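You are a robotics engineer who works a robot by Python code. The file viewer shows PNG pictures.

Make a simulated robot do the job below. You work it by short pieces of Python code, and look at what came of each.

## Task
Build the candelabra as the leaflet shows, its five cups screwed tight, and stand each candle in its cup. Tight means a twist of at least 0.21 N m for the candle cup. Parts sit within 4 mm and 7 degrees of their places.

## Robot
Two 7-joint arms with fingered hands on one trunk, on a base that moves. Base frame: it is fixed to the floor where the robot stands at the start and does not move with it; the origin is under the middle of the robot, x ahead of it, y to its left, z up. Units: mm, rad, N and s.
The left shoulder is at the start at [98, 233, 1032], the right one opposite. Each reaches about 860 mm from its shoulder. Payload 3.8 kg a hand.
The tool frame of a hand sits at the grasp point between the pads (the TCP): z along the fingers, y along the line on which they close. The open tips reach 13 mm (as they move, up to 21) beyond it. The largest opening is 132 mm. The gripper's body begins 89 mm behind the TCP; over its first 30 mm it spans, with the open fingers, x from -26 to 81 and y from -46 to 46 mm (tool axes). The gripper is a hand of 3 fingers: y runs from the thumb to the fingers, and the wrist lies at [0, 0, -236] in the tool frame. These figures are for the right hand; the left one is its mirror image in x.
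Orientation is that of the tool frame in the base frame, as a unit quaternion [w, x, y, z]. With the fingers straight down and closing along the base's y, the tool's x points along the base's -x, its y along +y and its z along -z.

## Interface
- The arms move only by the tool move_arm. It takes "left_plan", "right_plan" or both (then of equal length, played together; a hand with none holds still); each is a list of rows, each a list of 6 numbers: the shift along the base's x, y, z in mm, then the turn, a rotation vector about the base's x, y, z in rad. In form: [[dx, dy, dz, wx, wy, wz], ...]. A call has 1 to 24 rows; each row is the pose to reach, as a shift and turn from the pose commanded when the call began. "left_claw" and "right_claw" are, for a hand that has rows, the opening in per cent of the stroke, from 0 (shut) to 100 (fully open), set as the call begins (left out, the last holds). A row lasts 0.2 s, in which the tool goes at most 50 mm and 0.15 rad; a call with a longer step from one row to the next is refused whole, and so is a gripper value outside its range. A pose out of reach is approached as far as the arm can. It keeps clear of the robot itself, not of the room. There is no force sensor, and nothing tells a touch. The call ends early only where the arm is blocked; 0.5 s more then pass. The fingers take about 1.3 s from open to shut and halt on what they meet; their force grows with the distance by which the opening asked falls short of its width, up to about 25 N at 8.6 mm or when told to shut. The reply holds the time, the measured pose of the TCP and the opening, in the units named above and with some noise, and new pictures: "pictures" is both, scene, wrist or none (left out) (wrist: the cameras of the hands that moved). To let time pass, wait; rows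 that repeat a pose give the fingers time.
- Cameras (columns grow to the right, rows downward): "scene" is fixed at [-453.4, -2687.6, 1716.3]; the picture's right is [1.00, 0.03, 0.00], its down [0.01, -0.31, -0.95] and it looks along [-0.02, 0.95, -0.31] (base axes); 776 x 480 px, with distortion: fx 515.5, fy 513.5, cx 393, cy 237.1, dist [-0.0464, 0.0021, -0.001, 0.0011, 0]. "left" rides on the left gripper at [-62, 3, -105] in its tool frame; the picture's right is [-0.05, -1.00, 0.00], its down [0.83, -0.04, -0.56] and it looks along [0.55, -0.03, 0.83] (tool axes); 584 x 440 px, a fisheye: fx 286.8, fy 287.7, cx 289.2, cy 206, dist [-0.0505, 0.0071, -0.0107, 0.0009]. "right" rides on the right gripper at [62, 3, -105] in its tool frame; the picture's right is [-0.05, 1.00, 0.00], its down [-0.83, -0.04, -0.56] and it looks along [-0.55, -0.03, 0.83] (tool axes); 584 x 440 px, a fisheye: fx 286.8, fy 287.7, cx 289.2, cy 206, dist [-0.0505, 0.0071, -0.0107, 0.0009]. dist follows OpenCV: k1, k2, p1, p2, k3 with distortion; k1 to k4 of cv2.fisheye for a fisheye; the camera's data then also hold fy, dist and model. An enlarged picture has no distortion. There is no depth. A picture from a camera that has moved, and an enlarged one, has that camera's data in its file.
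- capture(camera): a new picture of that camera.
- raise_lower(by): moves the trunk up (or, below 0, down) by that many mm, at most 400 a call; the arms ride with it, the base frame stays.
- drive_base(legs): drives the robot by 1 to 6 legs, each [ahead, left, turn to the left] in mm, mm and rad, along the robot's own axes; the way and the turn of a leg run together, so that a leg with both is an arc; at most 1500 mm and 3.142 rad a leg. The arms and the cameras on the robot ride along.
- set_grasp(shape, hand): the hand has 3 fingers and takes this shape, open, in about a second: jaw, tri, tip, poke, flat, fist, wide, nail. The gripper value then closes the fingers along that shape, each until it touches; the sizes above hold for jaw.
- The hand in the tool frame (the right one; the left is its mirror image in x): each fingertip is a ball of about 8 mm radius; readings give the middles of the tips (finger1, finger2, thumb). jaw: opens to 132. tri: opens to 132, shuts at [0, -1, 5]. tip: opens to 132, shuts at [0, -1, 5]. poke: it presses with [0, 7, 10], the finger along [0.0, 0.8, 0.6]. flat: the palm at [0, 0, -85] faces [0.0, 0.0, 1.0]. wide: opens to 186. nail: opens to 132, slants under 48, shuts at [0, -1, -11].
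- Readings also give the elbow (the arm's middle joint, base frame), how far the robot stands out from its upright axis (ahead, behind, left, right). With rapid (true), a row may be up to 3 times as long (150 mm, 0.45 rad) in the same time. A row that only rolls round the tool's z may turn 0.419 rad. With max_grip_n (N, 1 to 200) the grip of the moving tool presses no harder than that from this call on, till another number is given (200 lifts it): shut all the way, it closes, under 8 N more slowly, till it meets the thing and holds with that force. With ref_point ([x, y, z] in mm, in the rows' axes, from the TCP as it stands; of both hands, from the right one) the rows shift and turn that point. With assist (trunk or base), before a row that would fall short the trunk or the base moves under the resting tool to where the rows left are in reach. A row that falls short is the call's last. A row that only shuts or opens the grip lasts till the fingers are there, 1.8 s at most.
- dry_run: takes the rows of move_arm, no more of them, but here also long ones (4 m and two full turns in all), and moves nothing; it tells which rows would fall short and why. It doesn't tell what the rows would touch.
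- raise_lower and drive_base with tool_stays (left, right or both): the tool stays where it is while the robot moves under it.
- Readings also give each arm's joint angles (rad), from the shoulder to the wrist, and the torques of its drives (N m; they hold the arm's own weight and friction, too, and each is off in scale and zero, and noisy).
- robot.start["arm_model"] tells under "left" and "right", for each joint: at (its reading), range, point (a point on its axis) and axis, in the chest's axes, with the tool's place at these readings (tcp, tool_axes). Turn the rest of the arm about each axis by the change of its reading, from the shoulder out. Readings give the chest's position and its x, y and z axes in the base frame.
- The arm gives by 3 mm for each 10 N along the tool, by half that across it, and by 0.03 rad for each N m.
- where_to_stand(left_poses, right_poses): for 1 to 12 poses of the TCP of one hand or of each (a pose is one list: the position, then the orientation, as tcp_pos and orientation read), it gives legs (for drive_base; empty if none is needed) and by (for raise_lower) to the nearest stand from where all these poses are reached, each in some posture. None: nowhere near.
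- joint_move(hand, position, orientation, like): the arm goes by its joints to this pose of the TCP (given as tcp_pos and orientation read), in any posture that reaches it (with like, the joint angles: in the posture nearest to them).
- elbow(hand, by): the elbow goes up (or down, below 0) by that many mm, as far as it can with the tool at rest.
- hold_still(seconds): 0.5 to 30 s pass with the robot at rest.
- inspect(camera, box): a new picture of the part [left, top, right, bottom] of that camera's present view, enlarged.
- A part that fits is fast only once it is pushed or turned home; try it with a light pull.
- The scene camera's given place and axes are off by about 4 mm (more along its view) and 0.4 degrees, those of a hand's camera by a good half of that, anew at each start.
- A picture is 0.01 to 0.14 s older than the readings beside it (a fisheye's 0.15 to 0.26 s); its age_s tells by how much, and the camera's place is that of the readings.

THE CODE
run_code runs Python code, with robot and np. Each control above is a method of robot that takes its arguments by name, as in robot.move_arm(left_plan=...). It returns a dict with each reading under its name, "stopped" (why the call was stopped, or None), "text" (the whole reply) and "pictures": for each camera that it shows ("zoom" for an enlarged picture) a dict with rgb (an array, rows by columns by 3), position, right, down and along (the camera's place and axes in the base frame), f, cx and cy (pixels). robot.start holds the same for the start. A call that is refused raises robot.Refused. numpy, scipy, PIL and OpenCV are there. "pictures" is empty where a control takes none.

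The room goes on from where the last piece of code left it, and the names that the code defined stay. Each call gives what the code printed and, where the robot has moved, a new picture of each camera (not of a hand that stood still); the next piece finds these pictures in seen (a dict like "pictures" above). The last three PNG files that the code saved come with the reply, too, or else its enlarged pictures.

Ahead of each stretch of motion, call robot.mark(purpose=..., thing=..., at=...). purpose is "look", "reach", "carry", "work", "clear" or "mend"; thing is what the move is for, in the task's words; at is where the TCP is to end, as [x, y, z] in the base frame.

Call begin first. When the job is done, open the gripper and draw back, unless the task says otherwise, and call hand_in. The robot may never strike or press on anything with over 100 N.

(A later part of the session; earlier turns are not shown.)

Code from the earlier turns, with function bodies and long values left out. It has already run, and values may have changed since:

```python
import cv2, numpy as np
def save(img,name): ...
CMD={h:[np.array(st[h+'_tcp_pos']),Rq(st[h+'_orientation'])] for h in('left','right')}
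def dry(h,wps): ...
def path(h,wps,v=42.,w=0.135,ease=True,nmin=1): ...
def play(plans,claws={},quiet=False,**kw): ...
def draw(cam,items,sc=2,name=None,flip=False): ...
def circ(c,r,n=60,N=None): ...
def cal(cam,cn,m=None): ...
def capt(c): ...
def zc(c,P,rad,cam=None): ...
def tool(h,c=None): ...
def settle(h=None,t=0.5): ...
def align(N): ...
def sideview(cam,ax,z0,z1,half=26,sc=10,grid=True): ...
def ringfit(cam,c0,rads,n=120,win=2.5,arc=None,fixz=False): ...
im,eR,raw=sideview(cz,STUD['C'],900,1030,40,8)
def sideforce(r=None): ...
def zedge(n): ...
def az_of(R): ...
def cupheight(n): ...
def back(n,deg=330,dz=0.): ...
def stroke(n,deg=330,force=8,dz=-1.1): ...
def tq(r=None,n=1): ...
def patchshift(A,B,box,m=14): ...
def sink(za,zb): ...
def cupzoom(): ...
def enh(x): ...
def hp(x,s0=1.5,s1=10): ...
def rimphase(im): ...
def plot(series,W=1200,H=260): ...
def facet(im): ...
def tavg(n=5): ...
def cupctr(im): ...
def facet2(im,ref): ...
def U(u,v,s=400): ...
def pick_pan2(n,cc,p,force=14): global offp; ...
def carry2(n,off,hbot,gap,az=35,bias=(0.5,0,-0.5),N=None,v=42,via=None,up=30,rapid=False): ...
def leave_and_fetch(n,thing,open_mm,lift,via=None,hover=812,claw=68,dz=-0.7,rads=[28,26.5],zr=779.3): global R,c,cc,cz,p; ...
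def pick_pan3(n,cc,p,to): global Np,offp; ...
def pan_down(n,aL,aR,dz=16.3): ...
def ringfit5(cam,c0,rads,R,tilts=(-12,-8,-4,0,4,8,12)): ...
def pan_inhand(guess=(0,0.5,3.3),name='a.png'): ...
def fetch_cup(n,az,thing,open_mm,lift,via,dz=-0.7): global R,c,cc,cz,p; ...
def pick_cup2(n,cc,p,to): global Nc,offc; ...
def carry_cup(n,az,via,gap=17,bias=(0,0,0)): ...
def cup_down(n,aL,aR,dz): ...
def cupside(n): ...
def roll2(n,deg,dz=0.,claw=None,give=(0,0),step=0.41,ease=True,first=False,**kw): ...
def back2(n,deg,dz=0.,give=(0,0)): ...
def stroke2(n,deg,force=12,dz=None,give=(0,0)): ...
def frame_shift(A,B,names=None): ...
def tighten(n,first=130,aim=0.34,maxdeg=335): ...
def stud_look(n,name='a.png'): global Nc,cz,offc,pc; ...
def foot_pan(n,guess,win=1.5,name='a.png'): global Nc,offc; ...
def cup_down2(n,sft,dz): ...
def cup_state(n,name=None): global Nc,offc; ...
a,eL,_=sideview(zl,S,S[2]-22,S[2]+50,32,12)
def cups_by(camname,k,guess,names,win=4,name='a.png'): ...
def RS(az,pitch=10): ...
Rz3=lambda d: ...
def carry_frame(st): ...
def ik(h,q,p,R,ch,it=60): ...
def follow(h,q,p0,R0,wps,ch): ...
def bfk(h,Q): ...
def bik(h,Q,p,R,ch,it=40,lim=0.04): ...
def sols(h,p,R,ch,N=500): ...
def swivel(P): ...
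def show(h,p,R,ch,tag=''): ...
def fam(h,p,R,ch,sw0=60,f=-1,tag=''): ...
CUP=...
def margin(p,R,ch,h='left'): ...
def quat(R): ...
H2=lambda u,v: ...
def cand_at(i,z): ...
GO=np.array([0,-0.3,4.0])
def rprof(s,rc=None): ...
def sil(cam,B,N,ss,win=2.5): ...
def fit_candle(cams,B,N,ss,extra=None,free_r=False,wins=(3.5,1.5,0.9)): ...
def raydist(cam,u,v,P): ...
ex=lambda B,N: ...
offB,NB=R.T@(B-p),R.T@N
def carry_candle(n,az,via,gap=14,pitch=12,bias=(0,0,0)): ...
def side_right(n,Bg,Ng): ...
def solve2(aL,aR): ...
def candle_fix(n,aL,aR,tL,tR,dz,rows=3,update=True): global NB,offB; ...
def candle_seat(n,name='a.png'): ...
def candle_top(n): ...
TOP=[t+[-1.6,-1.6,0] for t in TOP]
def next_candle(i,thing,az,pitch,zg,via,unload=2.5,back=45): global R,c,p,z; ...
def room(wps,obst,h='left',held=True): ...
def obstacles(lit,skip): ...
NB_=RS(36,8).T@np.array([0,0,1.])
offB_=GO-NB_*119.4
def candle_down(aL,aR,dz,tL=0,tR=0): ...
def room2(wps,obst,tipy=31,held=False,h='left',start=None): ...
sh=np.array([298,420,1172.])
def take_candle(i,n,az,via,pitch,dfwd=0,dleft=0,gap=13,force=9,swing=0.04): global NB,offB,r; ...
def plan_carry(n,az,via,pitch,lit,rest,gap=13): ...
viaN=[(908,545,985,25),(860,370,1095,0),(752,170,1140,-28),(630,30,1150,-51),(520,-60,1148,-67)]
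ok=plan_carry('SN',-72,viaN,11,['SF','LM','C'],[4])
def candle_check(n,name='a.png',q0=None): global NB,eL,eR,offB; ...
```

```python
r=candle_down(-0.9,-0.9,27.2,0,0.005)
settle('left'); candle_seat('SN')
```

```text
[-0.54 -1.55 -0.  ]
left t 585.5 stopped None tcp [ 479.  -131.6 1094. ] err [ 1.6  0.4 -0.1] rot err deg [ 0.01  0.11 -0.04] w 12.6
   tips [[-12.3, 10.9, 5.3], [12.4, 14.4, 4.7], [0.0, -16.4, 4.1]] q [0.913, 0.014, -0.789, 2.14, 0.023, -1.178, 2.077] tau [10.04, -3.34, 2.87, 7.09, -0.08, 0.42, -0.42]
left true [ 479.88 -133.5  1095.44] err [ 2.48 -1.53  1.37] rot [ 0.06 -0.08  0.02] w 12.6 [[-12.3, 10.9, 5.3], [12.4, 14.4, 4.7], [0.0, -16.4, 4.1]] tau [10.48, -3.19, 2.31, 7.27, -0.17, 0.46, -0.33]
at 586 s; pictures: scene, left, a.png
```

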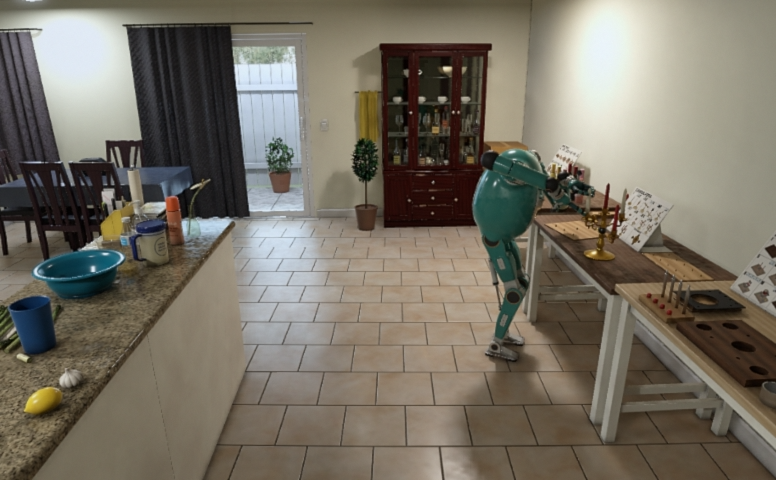

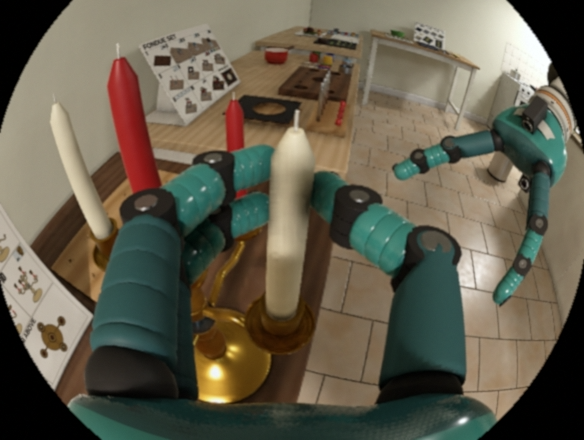

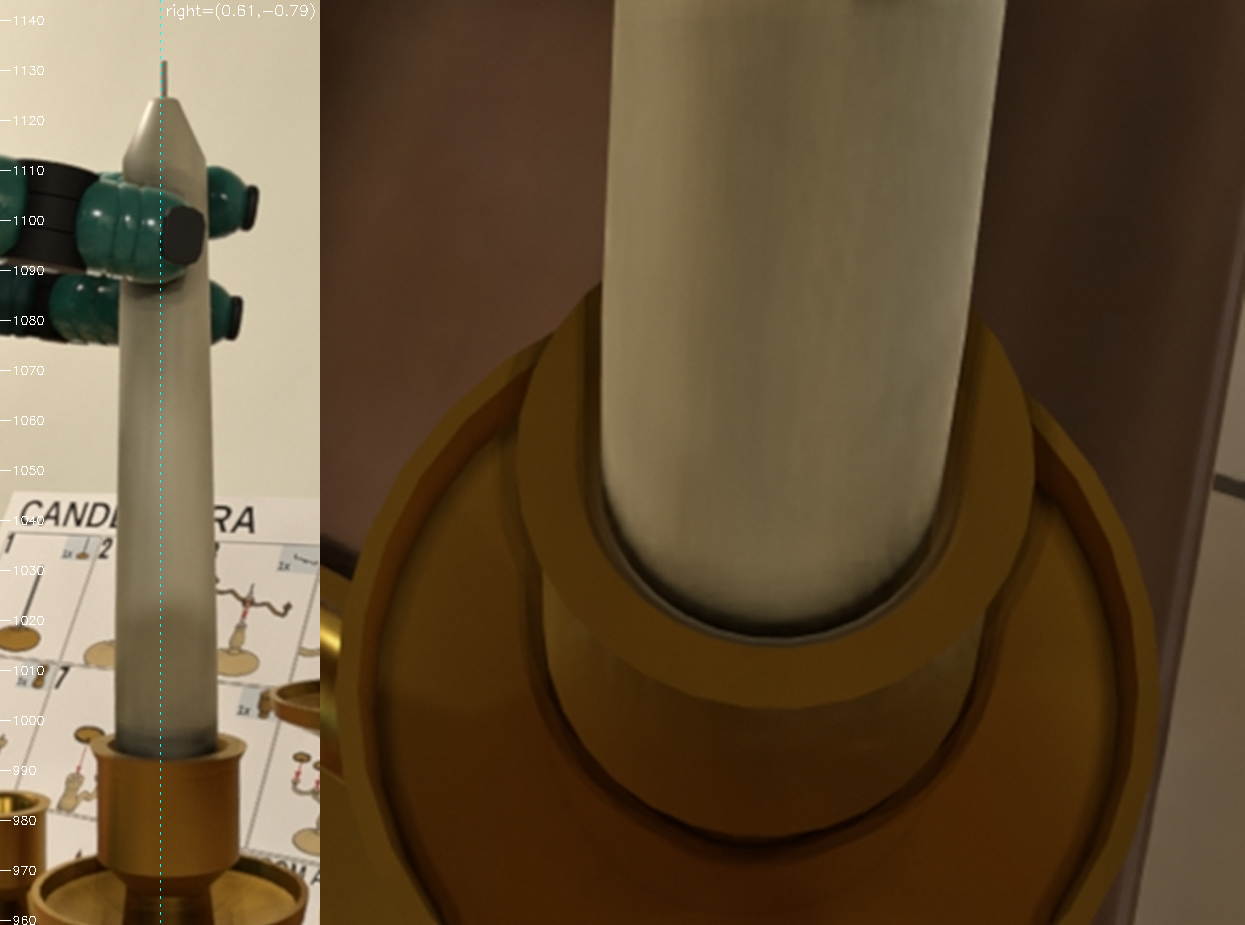

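```python
p0,Rg=CMD['left']
R1=RS(22,8); tgt=cand_at(4,887)-R1@GO
via=[(505,-45,1105,-66),(630,35,1105,-50),(750,175,1095,-26),(840,350,1045,-2),(895,490,950,15)]
wps=[(p0-45*Rg[:,2],Rg)]+[(np.array(v[:3],float),RS(v[3],10)) for v in via]+[(tgt-60*R1[:,2]+[0,0,8],R1),(tgt-22*R1[:,2],R1)]
ob=obstacles(['SF','LM','C','SN'],None); ob['leaf']=(np.array([1130,130,0.]),250,1027)
o=room2(wps+[(tgt,R1)],ob); print({k:v for k,v in o.items() if v[0]<100})
dd=[round(np.linalg.norm(p_-236*R_[:,2]-sh)) for p_,R_ in wps]; print(dd)
if min(dd)>268 and all(v[0]>=25 for k,v in o.items() if k not in('SNcandle',)) and o['SNcandle'][0]>=6:
    next_candle(4,'white candle',22,8,887,via,unload=0.5)
    save(np.hstack([candle_top('SN'),candle_top('C'),candle_top('SF')]),'a.png')
```

```text
{'Ccup': (72, [472.0, -124.0, 1096.0]), 'Cpan': (91, [472.0, -124.0, 1096.0]), 'Ccandle': (45, [472.0, -124.0, 1096.0]), 'SNcup': (81, [472.0, -124.0, 1096.0]), 'SNcandle': (11, [472.0, -124.0, 1096.0]), 'leaf': (86, [837.0, 343.0, 1048.0])}
[305, 278, 277, 284, 327, 414, 493, 532]
every row is in reach
left fingertips at the last pose, as now bent (base frame): [[992.0, 639.0, 899.0], [988.0, 637.0, 875.0], [1012.0, 579.0, 887.0]]
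left t 593.8 stopped None tcp [995.4 607.9 888.6] err [-0.9  0.4  1. ] rot err deg [-0.3   0.21  0.09] w 45.8
   tips [[-11.9, 30.8, 6.2], [11.9, 31.2, 5.4], [0.1, -32.4, 4.2]] q [0.559, 0.529, 0.374, 1.18, -0.66, -0.492, 2.587] tau [10.62, 11.69, 0.81, 9.59, -0.13, 0.01, -0.39]
elbow [482.5, 516.4, 913.6]
left true [996.26 606.82 889.37] err [-0.08 -0.64  1.81] rot [-0.17  0.14  0.14] w 45.8 [[-11.9, 30.8, 6.2], [11.9, 31.2, 5.4], [0.1, -32.4, 4.2]] tau [10.73, 11.26, 0.65, 9.69, -0.17, 0.08, -0.32]
at 594 s; pictures: scene, left, b.png, a.png
```

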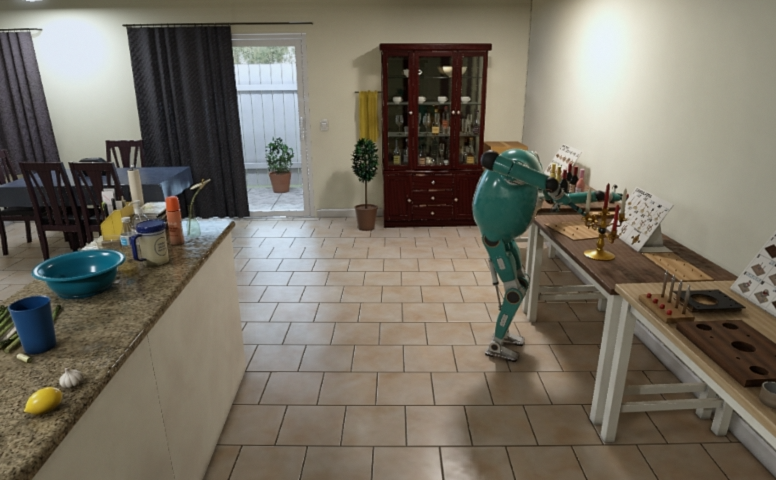

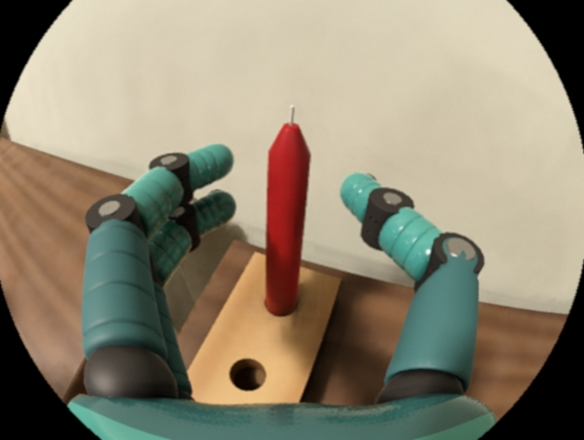

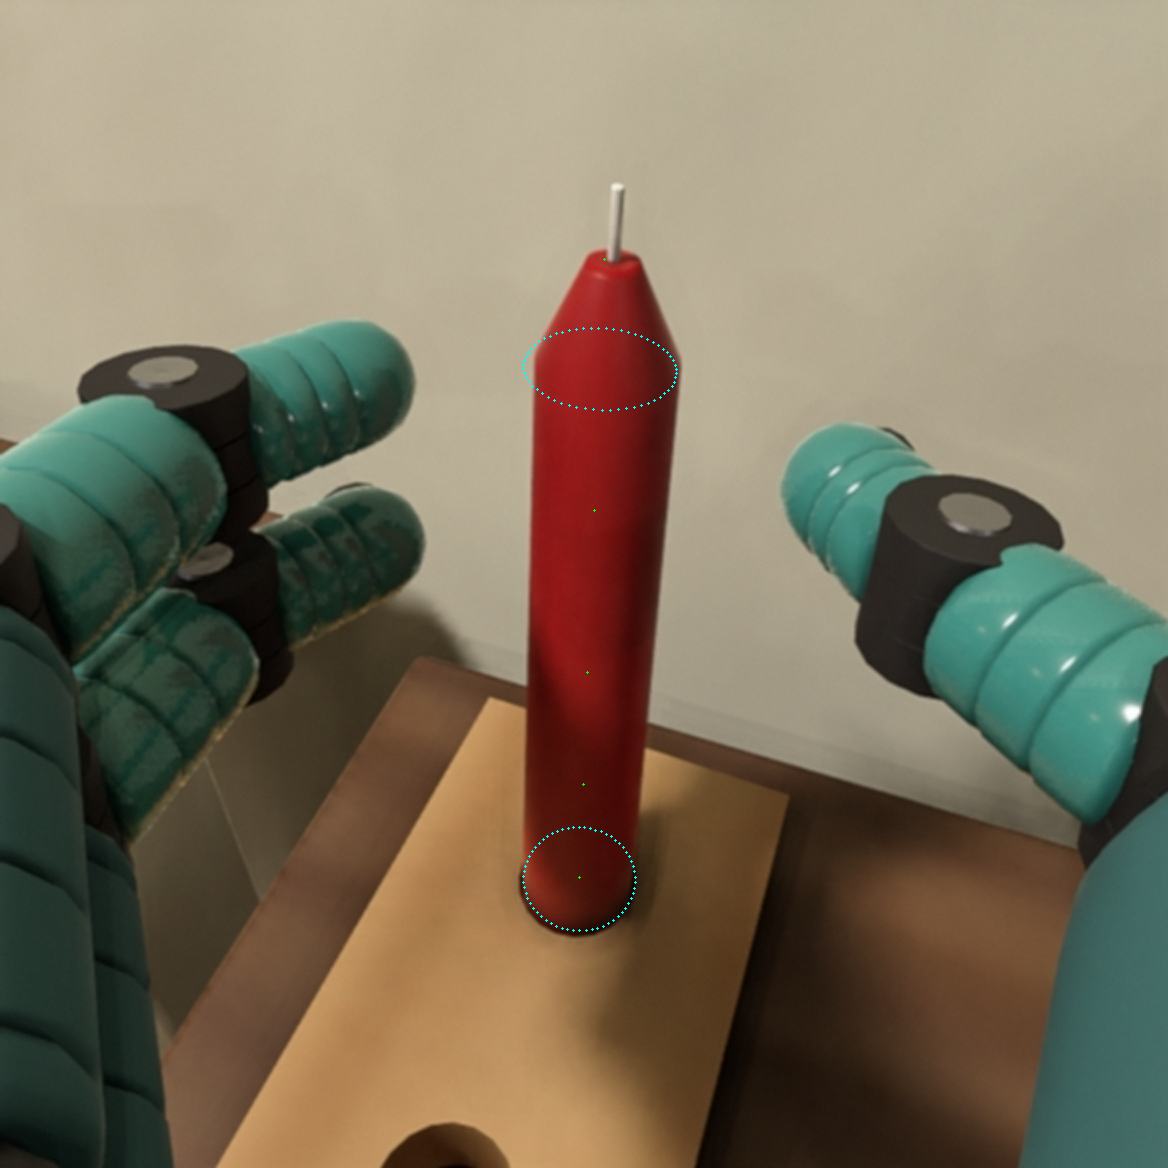

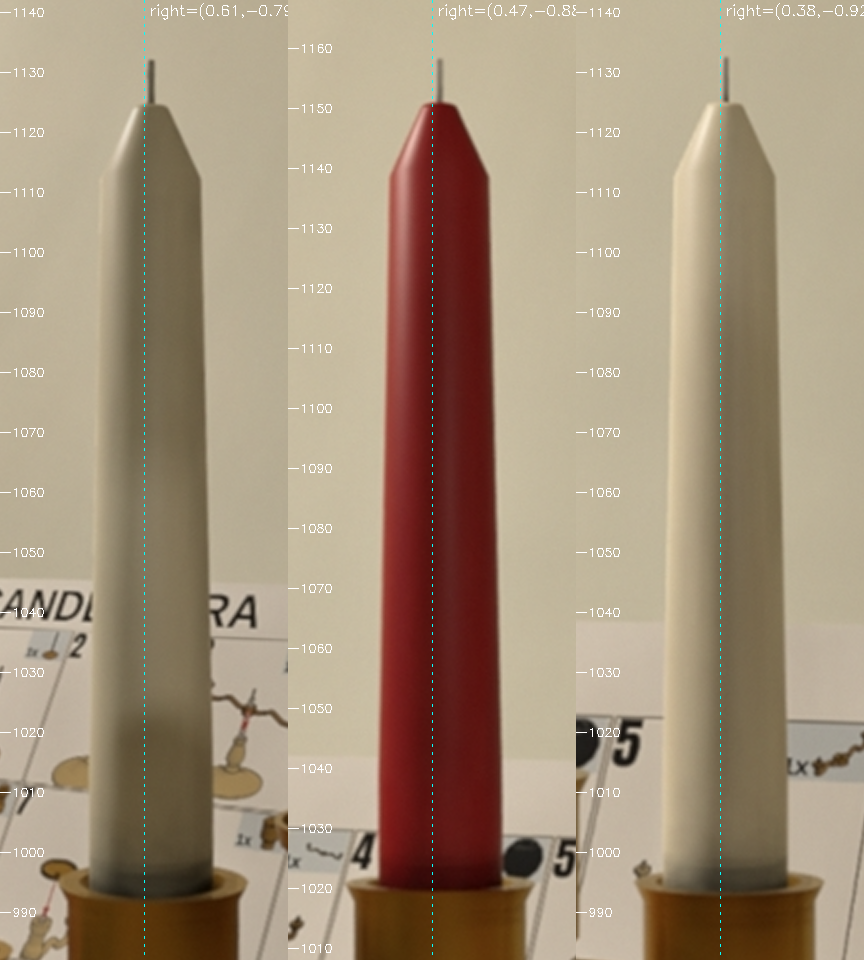

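```python
viaP=[(945,555,975,16),(860,370,1070,-4),(775,190,1095,-28),(685,65,1100,-50),(610,15,1098,-65)]
ok=plan_carry('LP',-72,viaP,11,['SF','LM','C','SN'],[]); print(ok)
if ok:
    r=take_candle(4,'LP',-72,viaP,11,swing=0.04,dleft=-0.3)
    if r: candle_check('LP')
```

```text
{'LPcup': (7, [560.0, -1.0, 1077.0]), 'LPpan': (36, [560.0, -1.0, 1077.0])}
wrist [456, 337, 300, 298, 291, 286, 282] 282 [ 560.1   -0.8 1077.3]
every row is in reach
left fingertips at the last pose, as now bent (base frame): [[592.0, 1.0, 1088
True
w 13.4 [[-11.5, 13.7, 5.7], [12.1, 14.5, 6.0], [0.2, -15.7, 3.9]]
[118.123  -0.161  25.868] [-0.983 -0.001 -0.182]
every row is in reach
left fingertips at the last pose, as now bent (base frame): [[575.0, -5.0, 1089.0], [575.0, 1.0, 1065.0], [547.0, -9.0, 1077.0]]
left t 601.4 stopped None tcp [ 561.9    1.  1079.3] err [1.8 1.9 1.1] rot err deg [ 0.06 -0.16  0.07] w 13.0
   tips [[-12.0, 13.4, 5.8], [12.1, 14.5, 6.0], [-0.2, -14.7, 4.4]] q [0.756, 0.442, -0.532, 2.395, 0.422, -1.086, 1.976] tau [9.97, 1.85, 3.01, 6.58, -0.03, 0.58, -0.3]
elbow [512.4, 439.5, 920.6]
left true [ 562.66   -0.67 1078.74] err [2.59 0.2  0.58] rot [ 0.15 -0.31  0.1 ] w 13.0 [[-12.0, 13.4, 5.8], [12.1, 14.5, 6.0], [-0.2, -14.7, 4.4]] tau [10.64, 1.73, 2.8, 6.52, -0.14, 0.53, -0.33]
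own: rim [560.4  -3.3 944.3] 0.46 foot-rim along eL -3.64 tilt 0.012 e 0.09 eL [-0.97 -0.26] foot z-rim 13.6
right: foot at px 304 tilt 0.036 e 0.09 eR [ 0.7  -0.71] predicted px 359
at 602 s; pictures: scene, left, a.png
```

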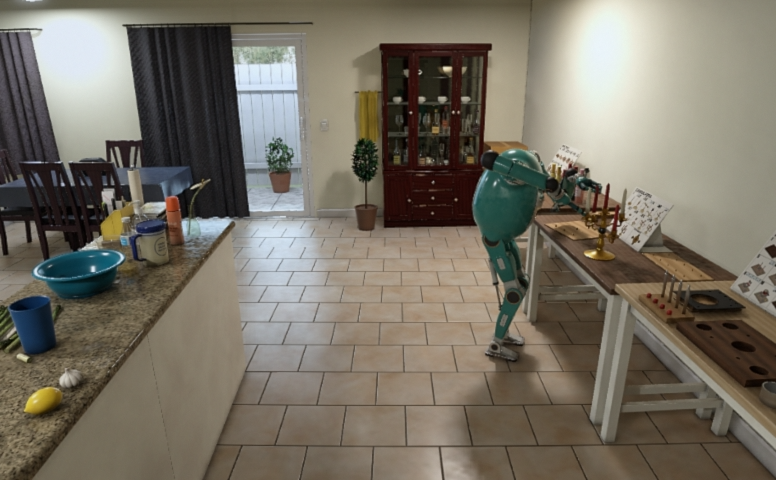

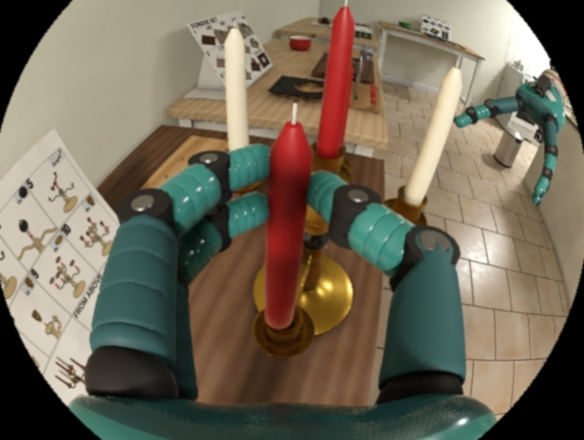

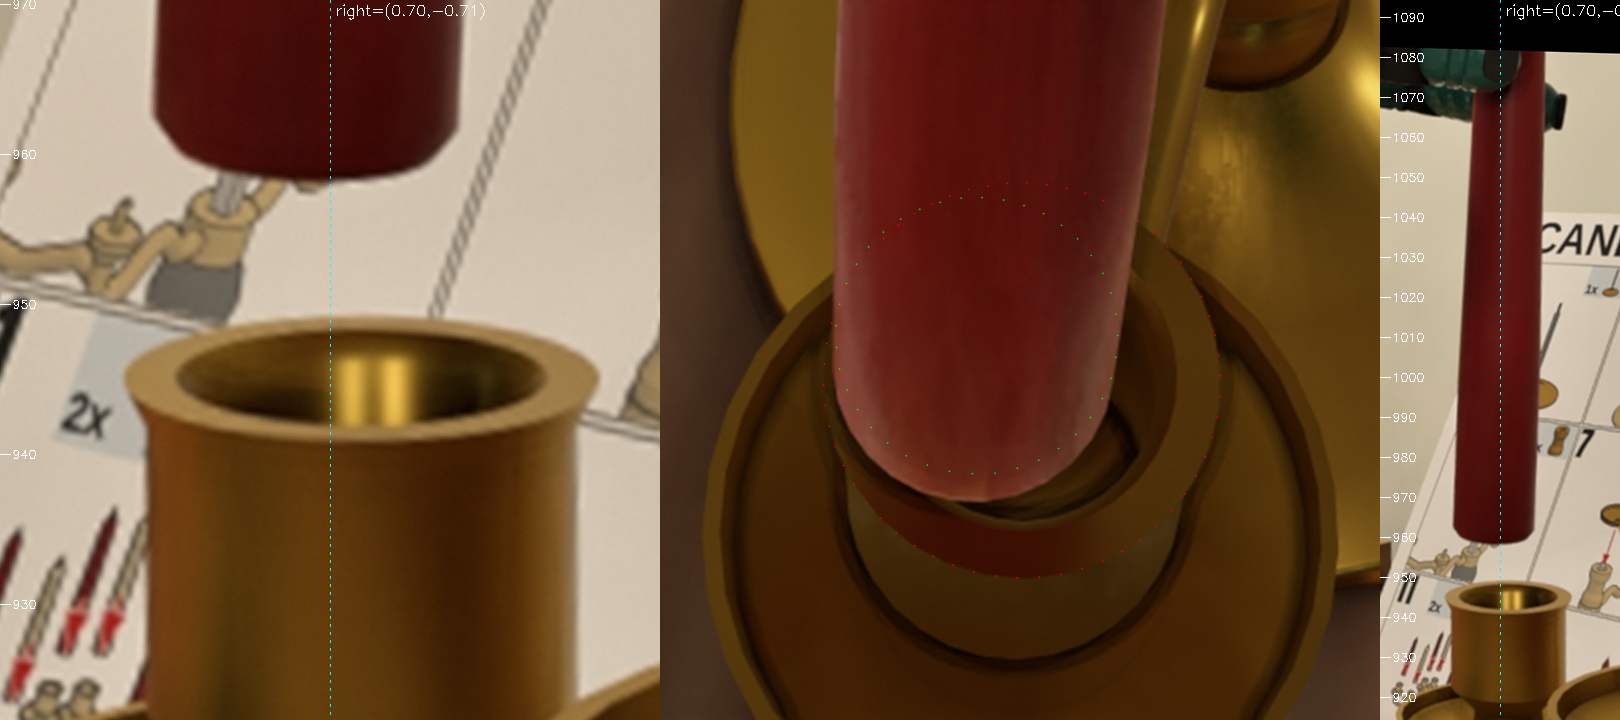

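```python
r=candle_fix('LP',-3.6,-3.8,0.012,0.036,-11)
settle('left'); candle_check('LP',q0=[560.4,-3.3,944.3])
```

```text
foot moves [-1.826 -7.148 -0.   ] tcp moves [ -1.9  -1.1 -11. ] in hand [119.1   0.9  19.8] [-0.991 -0.01  -0.136]
left t 603.0 stopped None tcp [ 557.8    0.2 1068. ] err [-0.3  2.2  0.9] rot err deg [-0.17 -0.08  0.2 ] w 13.0
   tips [[-12.0, 13.4, 5.8], [12.1, 14.5, 6.0], [-0.2, -14.7, 4.4]] q [0.679, 0.426, -0.553, 2.384, 0.368, -0.981, 1.953] tau [9.21, 1.41, 2.32, 7.43, -0.2, 0.48, -0.37]
left true [ 558.63   -1.51 1068.22] err [0.49 0.5  1.1 ] rot [-0.2  -0.13  0.07] w 13.0 [[-12.0, 13.4, 5.8], [12.1, 14.5, 6.0], [-0.2, -14.7, 4.4]] tau [9.82, 0.95, 2.6, 7.14, -0.09, 0.52, -0.34]
own: rim [560.   -3.1 944.3] 0.47 foot-rim along eL 2.13 tilt -0.003 e 0.14 eL [-0.96 -0.28] foot z-rim 3.2
right: foot at px 350 tilt -0.002 e 0.08 eR [ 0.7  -0.71] predicted px 319
at 603 s; pictures: scene, left, a.png
```

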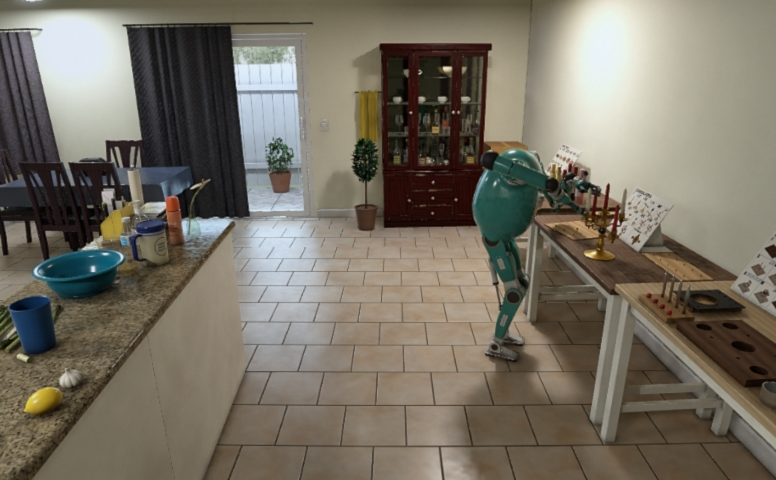

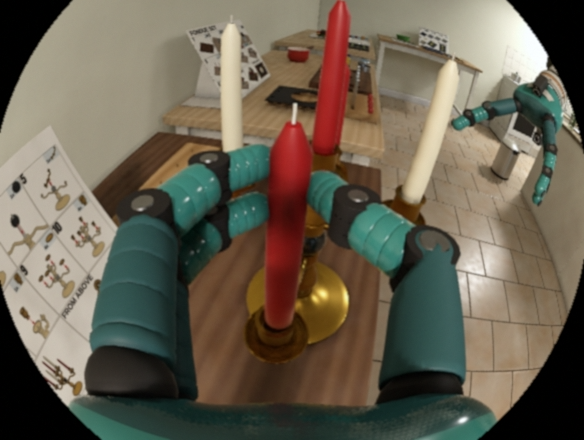

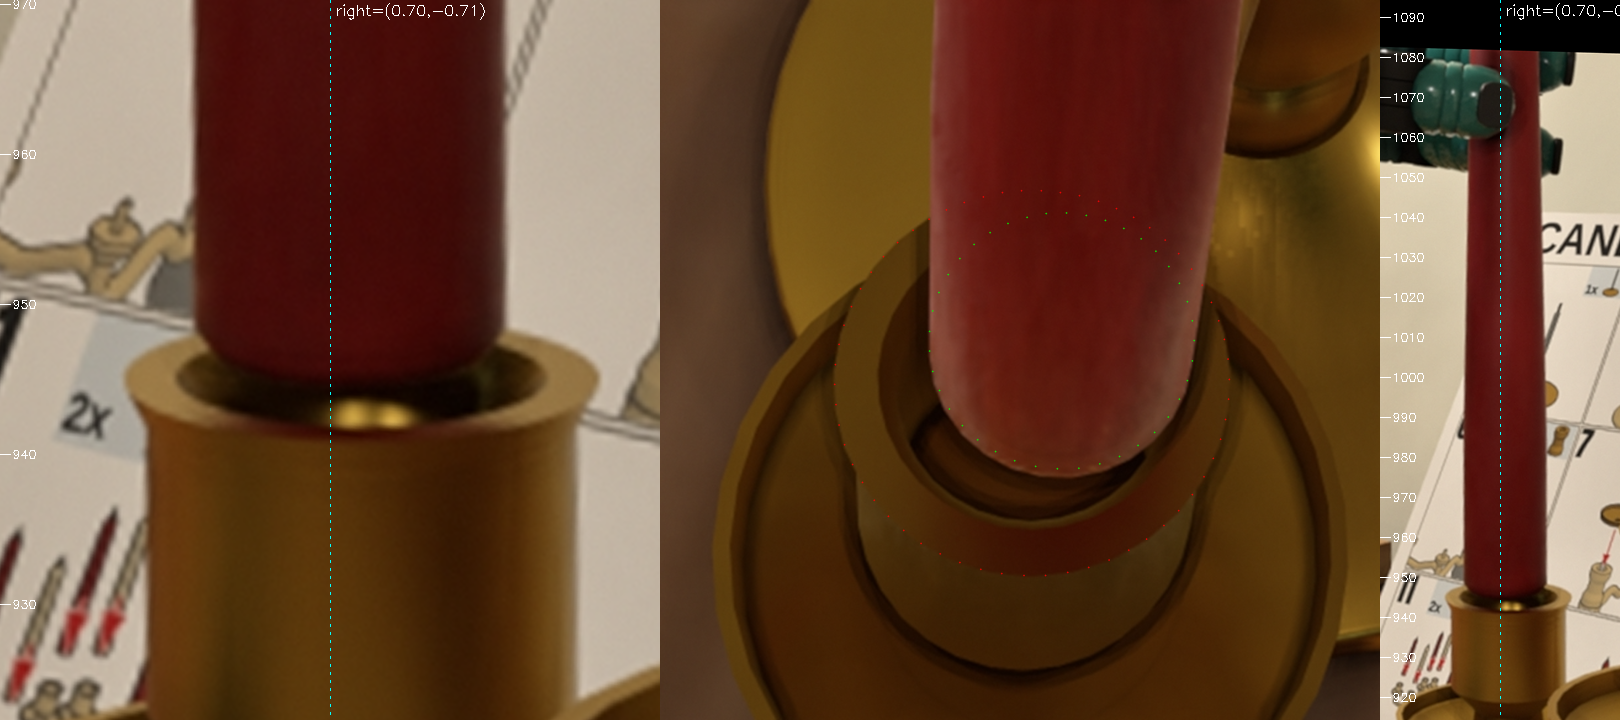

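```python
r=candle_down(1.5,-0.6,25.2,-0.002,-0.002)
settle('left'); candle_seat('LP')
```

```text
[ 1.403  0.544 -0.   ]
left t 605.0 stopped None tcp [ 560.4   -1.4 1043. ] err [1.  0.5 1.1] rot err deg [0.13 0.   0.12] w 13.0
   tips [[-12.5, 13.0, 5.0], [12.1, 14.5, 6.0], [-0.1, -16.8, 4.2]] q [0.625, 0.431, -0.578, 2.358, 0.346, -0.918, 1.922] tau [8.35, 1.76, 2.18, 6.93, -0.08, 0.5, -0.42]
left true [ 560.07   -0.99 1041.82] err [ 0.64  0.92 -0.12] rot [ 0.24 -0.19  0.19] w 13.0 [[-12.5, 13.0, 5.0], [12.1, 14.5, 6.0], [-0.1, -16.8, 4.2]] tau [9.22, 1.51, 2.24, 7.16, 0.03, 0.31, -0.4]
at 606 s; pictures: scene, left, a.png
```

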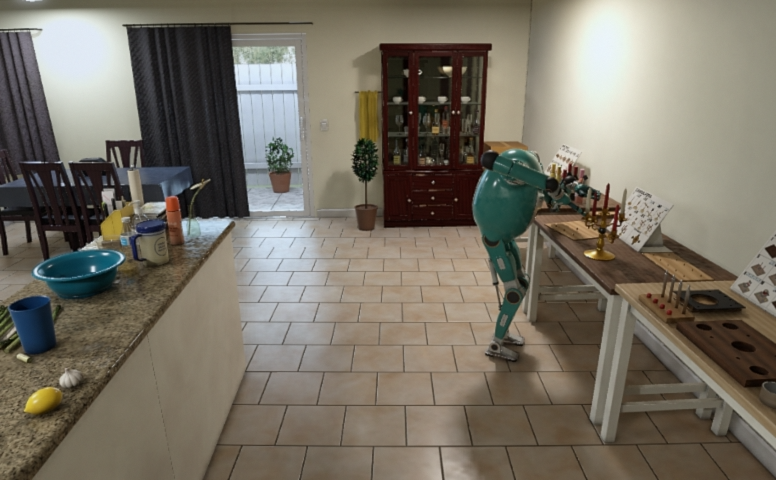

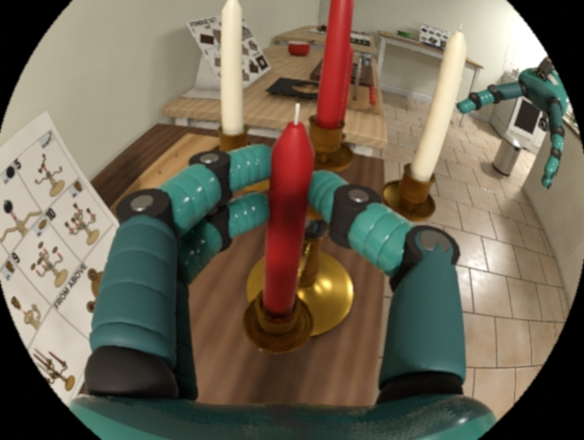

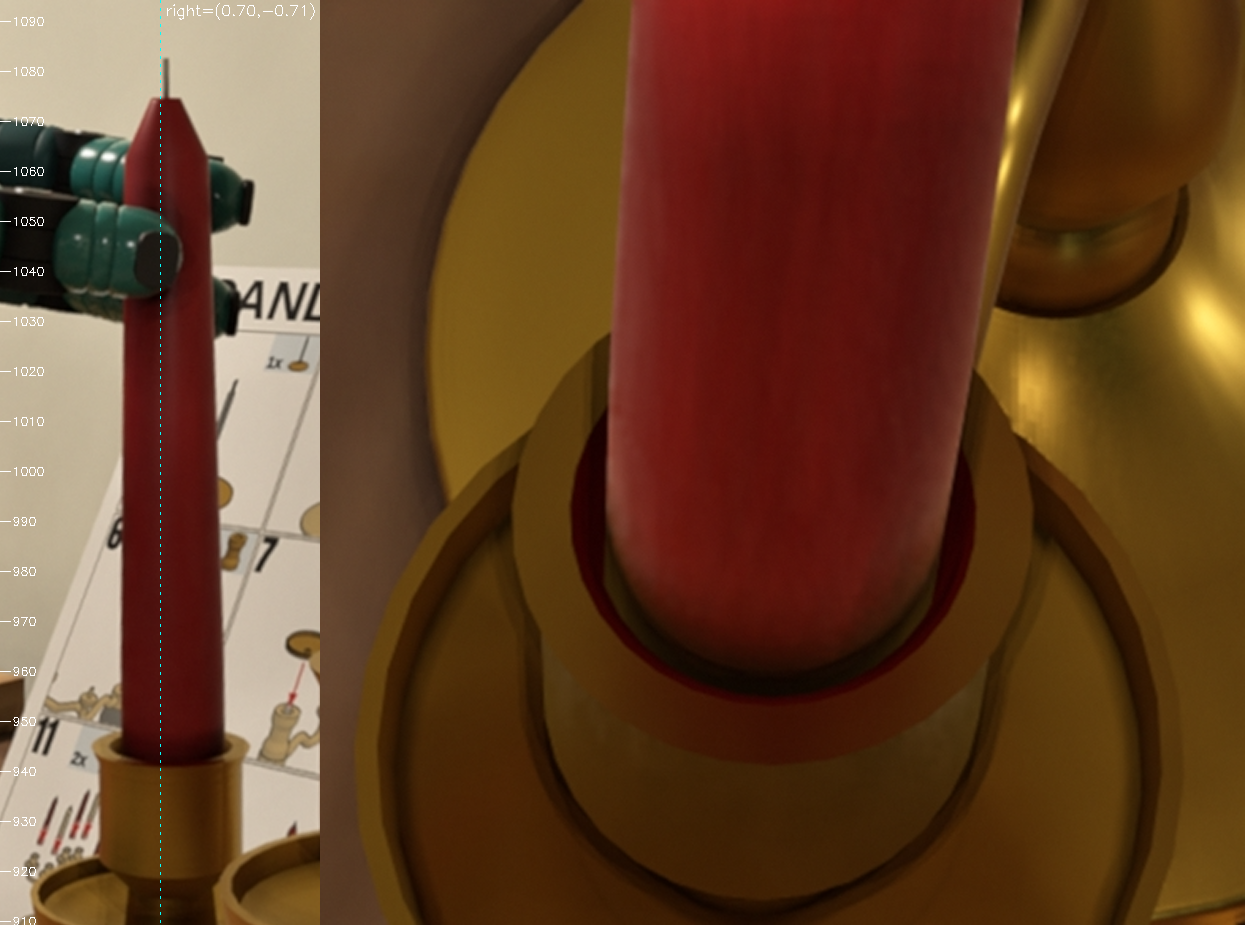

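```python
p0,Rg=CMD['left']
wps=[(p0-32*Rg[:,2],Rg),(np.array([590,62,1055.]),RS(-73,10)),(np.array([690,130,1070.]),RS(-78,8))]
ob=obstacles(['SF','LM','C','SN','LP'],None); ob['leaf']=(np.array([1130,130,0.]),250,1027)
o=room2(wps,ob,tipy=60); print({k:v for k,v in o.items() if v[0]<120})
dd=[round(np.linalg.norm(p_-236*R_[:,2]-sh)) for p_,R_ in wps]; print(dd)
t=dry('left',wps); print(t[:200])
if 'every row' in t and min(dd)>255:
    robot.mark(purpose='clear',thing='red candle',at=[690.,130.,1070.])
    r=play({'left':[(p0,Rg)]*2+path('left',wps,v=32,w=0.12)},{'left':100},max_grip_n=200)
    settle('left')
```

```text
{'Ccup': (113, [555.0, 7.0, 1043.0]), 'Cpan': (111, [555.0, 7.0, 1043.0]), 'Ccandle': (116, [555.0, 7.0, 1043.0]), 'LPcup': (87, [555.0, 7.0, 1043.0]), 'LPpan': (110, [555.0, 7.0, 1043.0]), 'LPcandle': (32, [587.0, 60.0, 1055.0]), 'SNcup': (106, [555.0, 7.0, 1043.0]), 'SNpan': (112, [555.0, 7.0, 1043.0]), 'SNcandle': (100, [555.0, 7.0, 1043.0])}
[264, 273, 356]
every row is in reach
left fingertips at the last pose, as now bent (base frame): [[704.0, 126.0, 1081.0], [705.0, 130.0, 1057.0], [675.0, 123.0, 1069.0]]
left t 609.8 stopped None tcp [ 689.6  129.  1070.9] err [-0.4 -1.   0.9] rot err deg [-0.05  0.07  0.09] w 130.3
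   tips [[-11.7, 73.4, 4.6], [12.6, 73.3, 5.0], [-0.2, -75.7, 4.2]] q [0.668, 1.166, -0.431, 2.119, 1.585, -0.351, 1.271] tau [9.02, 8.57, 5.62, 5.3, 0.2, 0.52, -0.32]
left true [ 691.03  129.46 1070.76] err [ 1.03 -0.54  0.76] rot [-0.12  0.09  0.04] w 130.3 [[-11.7, 73.4, 4.6], [12.6, 73.3, 5.0], [-0.2, -75.7, 4.2]] tau [9.65, 8.21, 5.71, 5.36, 0.23, 0.39, -0.33]
at 610 s; pictures: scene, left
```

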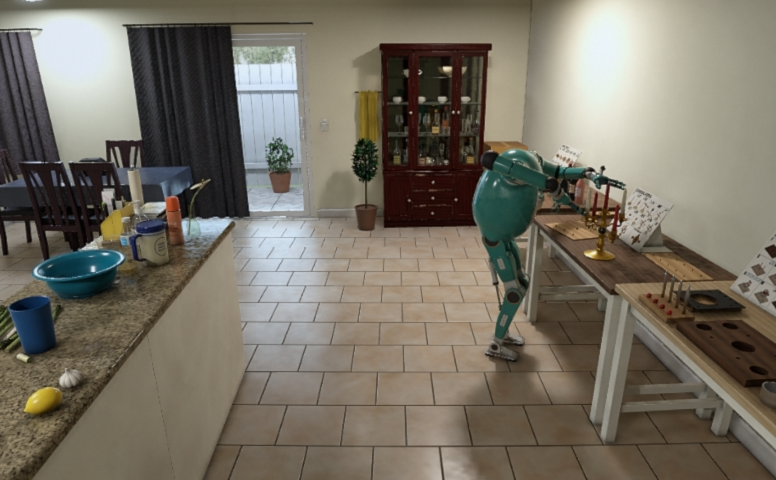

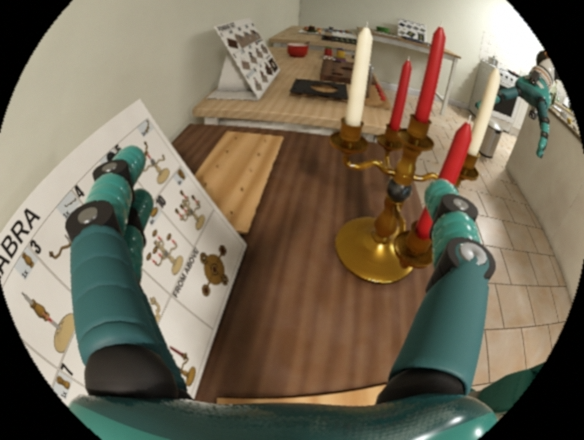

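```python
cl=capt('left'); cr=capt('right')
ims=[]
S=CUP['LM']; zl=cal(zc('left',S+[0,0,60],100,cl),'L'); f,e,_=sideview(zl,S,S[2]-40,S[2]+148,32,5); ims.append(f)
for n in ('LP','SN','C','SF'):
    S=CUP[n]; zr=cal(zc('right',S+[0,0,55],102,cr),'R'); f,e,_=sideview(zr,S,S[2]-40,S[2]+148,32,5); ims.append(f)
save(np.hstack(ims),'a.png')
z1=zc('right',np.array([567,-134,960.]),215,cr); z2=zc('left',np.array([567,-134,975.]),215,cl)
h=800
rs=lambda im:cv2.resize(im,(int(im.shape[1]*h/im.shape[0]),h),interpolation=cv2.INTER_CUBIC)
save(np.hstack([rs(z1['rgb']),rs(z2['rgb'])]),'b.png')
z3=robot.inspect(camera='scene',box=[555,172,685,272])['pictures']['zoom']
save(rs(z3['rgb']),'c.png')
```

```text
at 610 s; pictures: a.png, b.png, c.png
```

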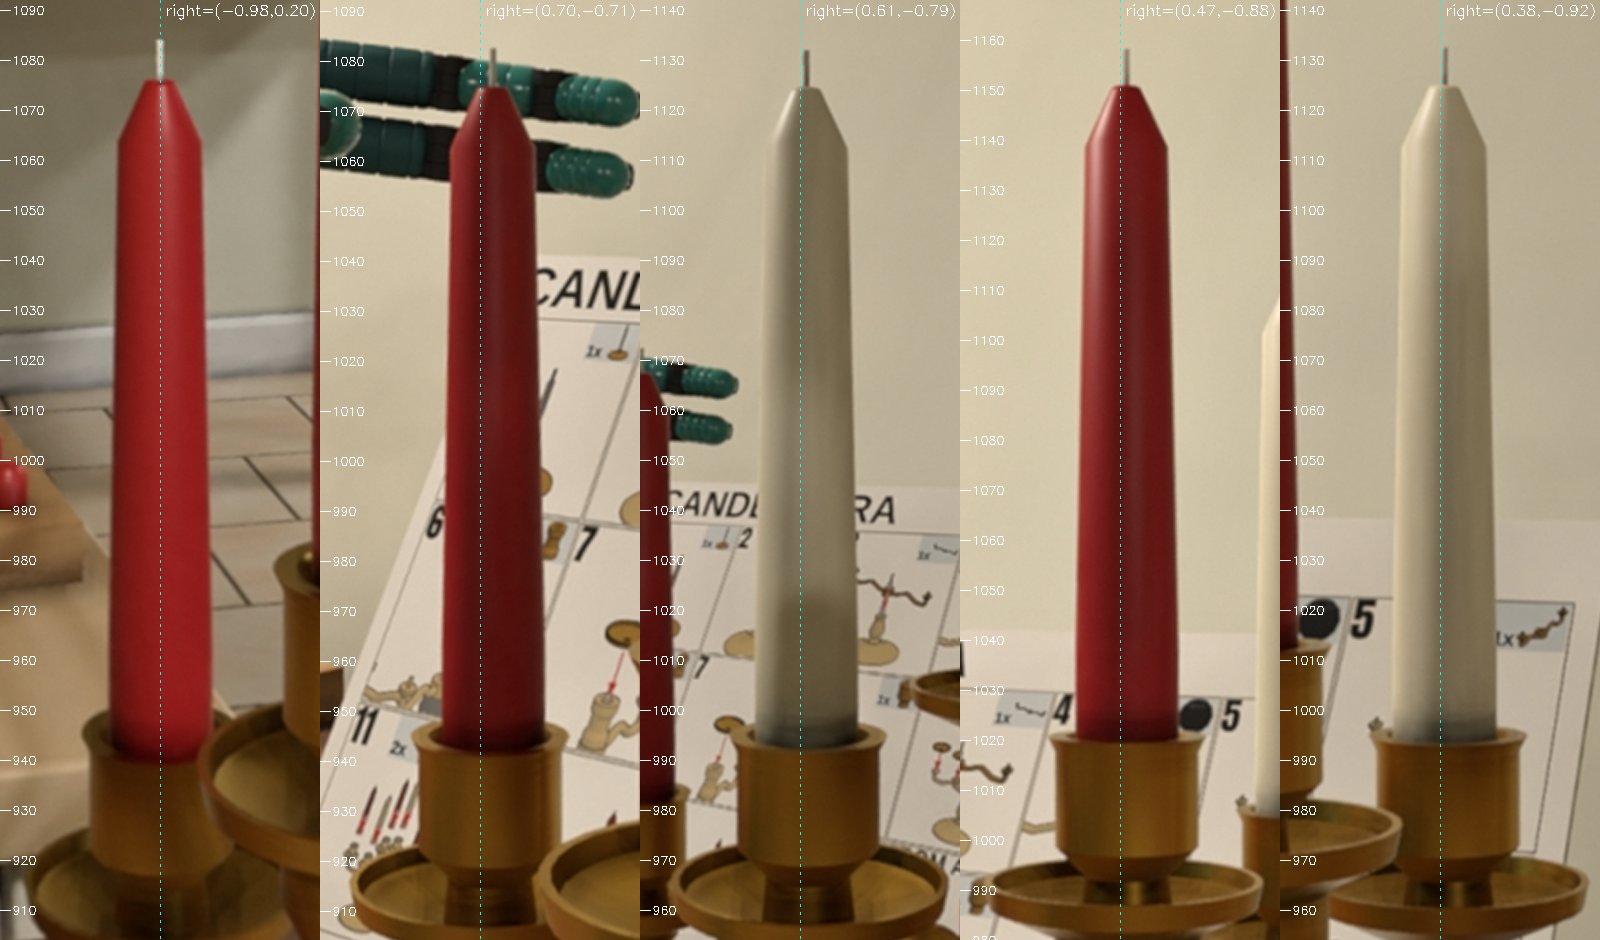

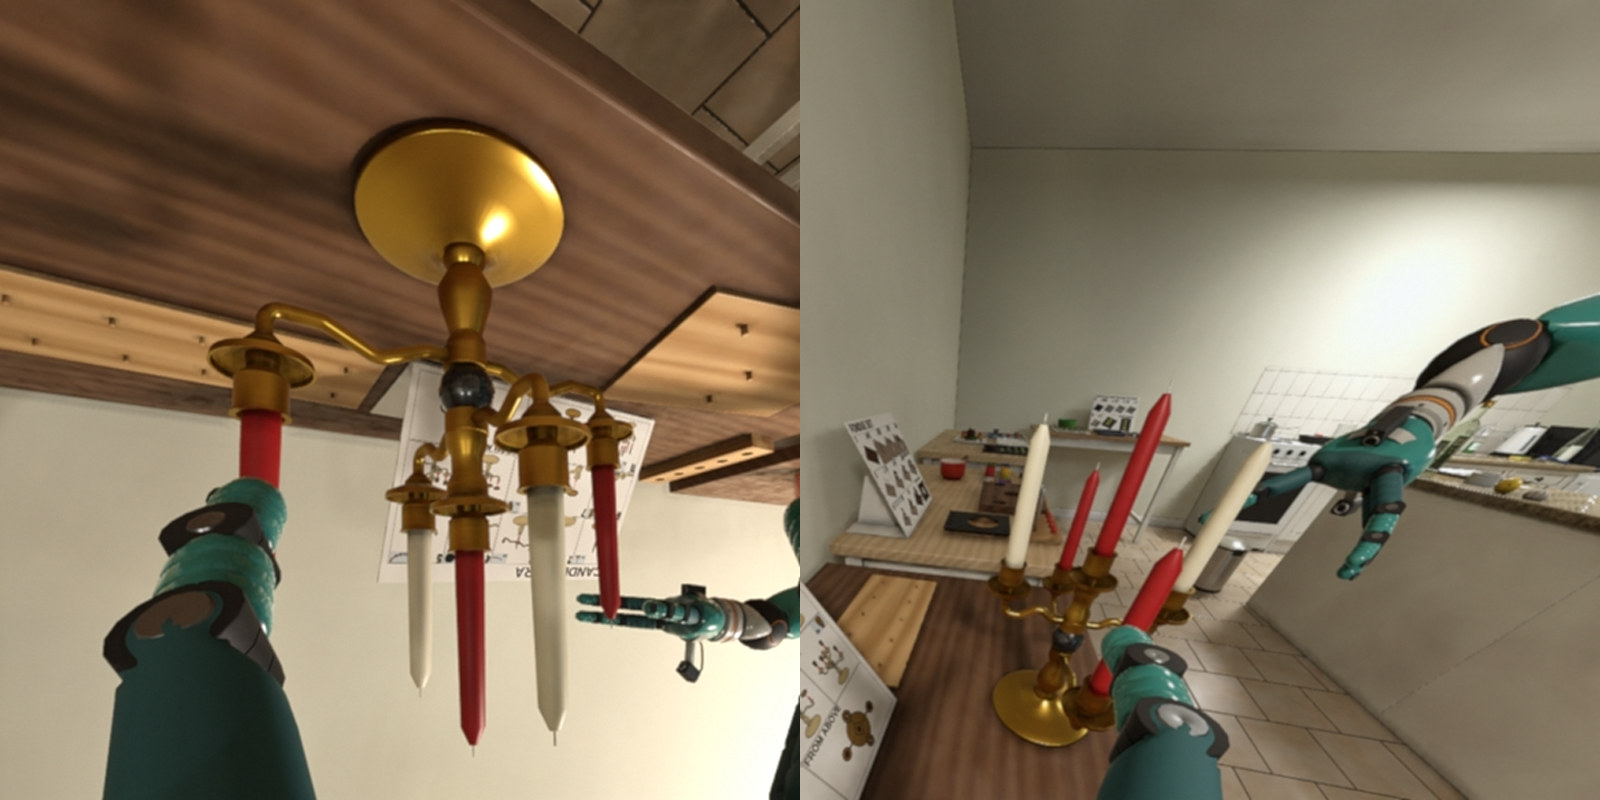

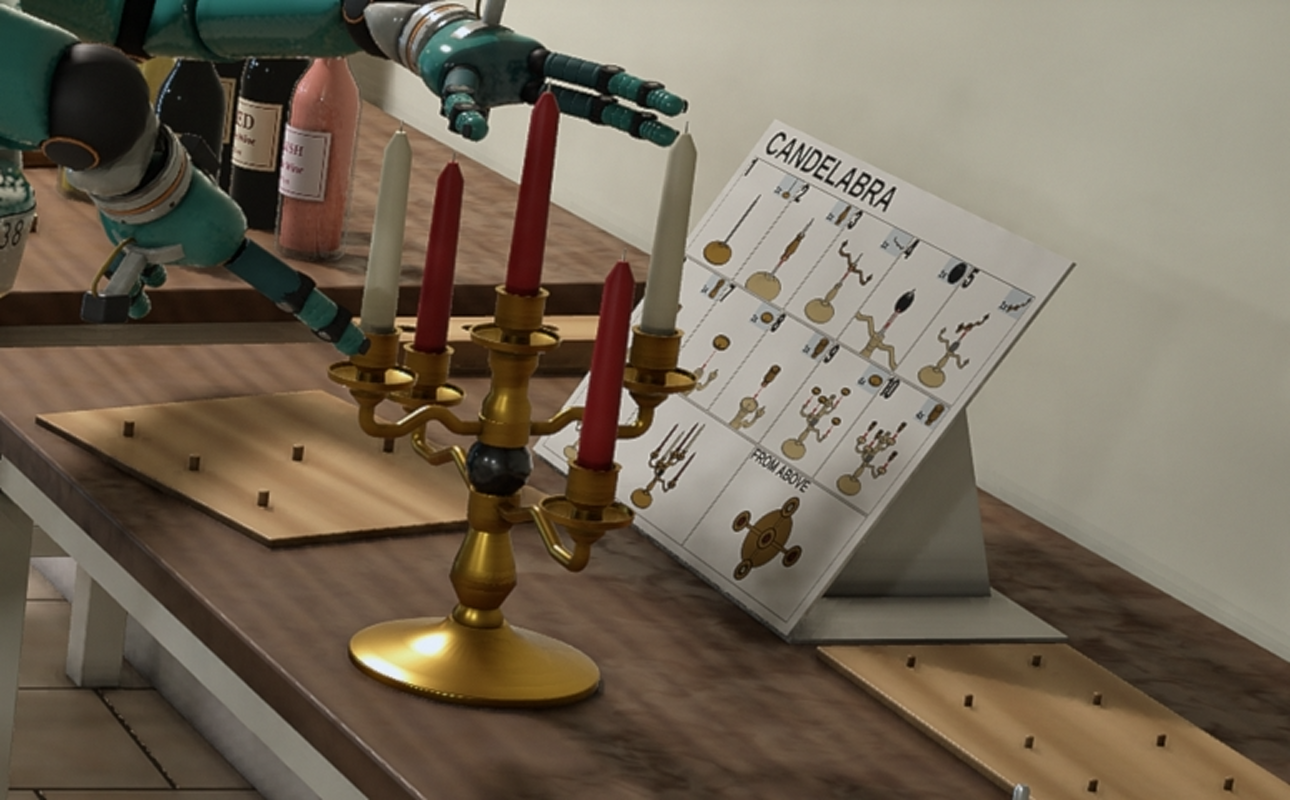

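Request:
hand_in()

```text
Handed in.
```

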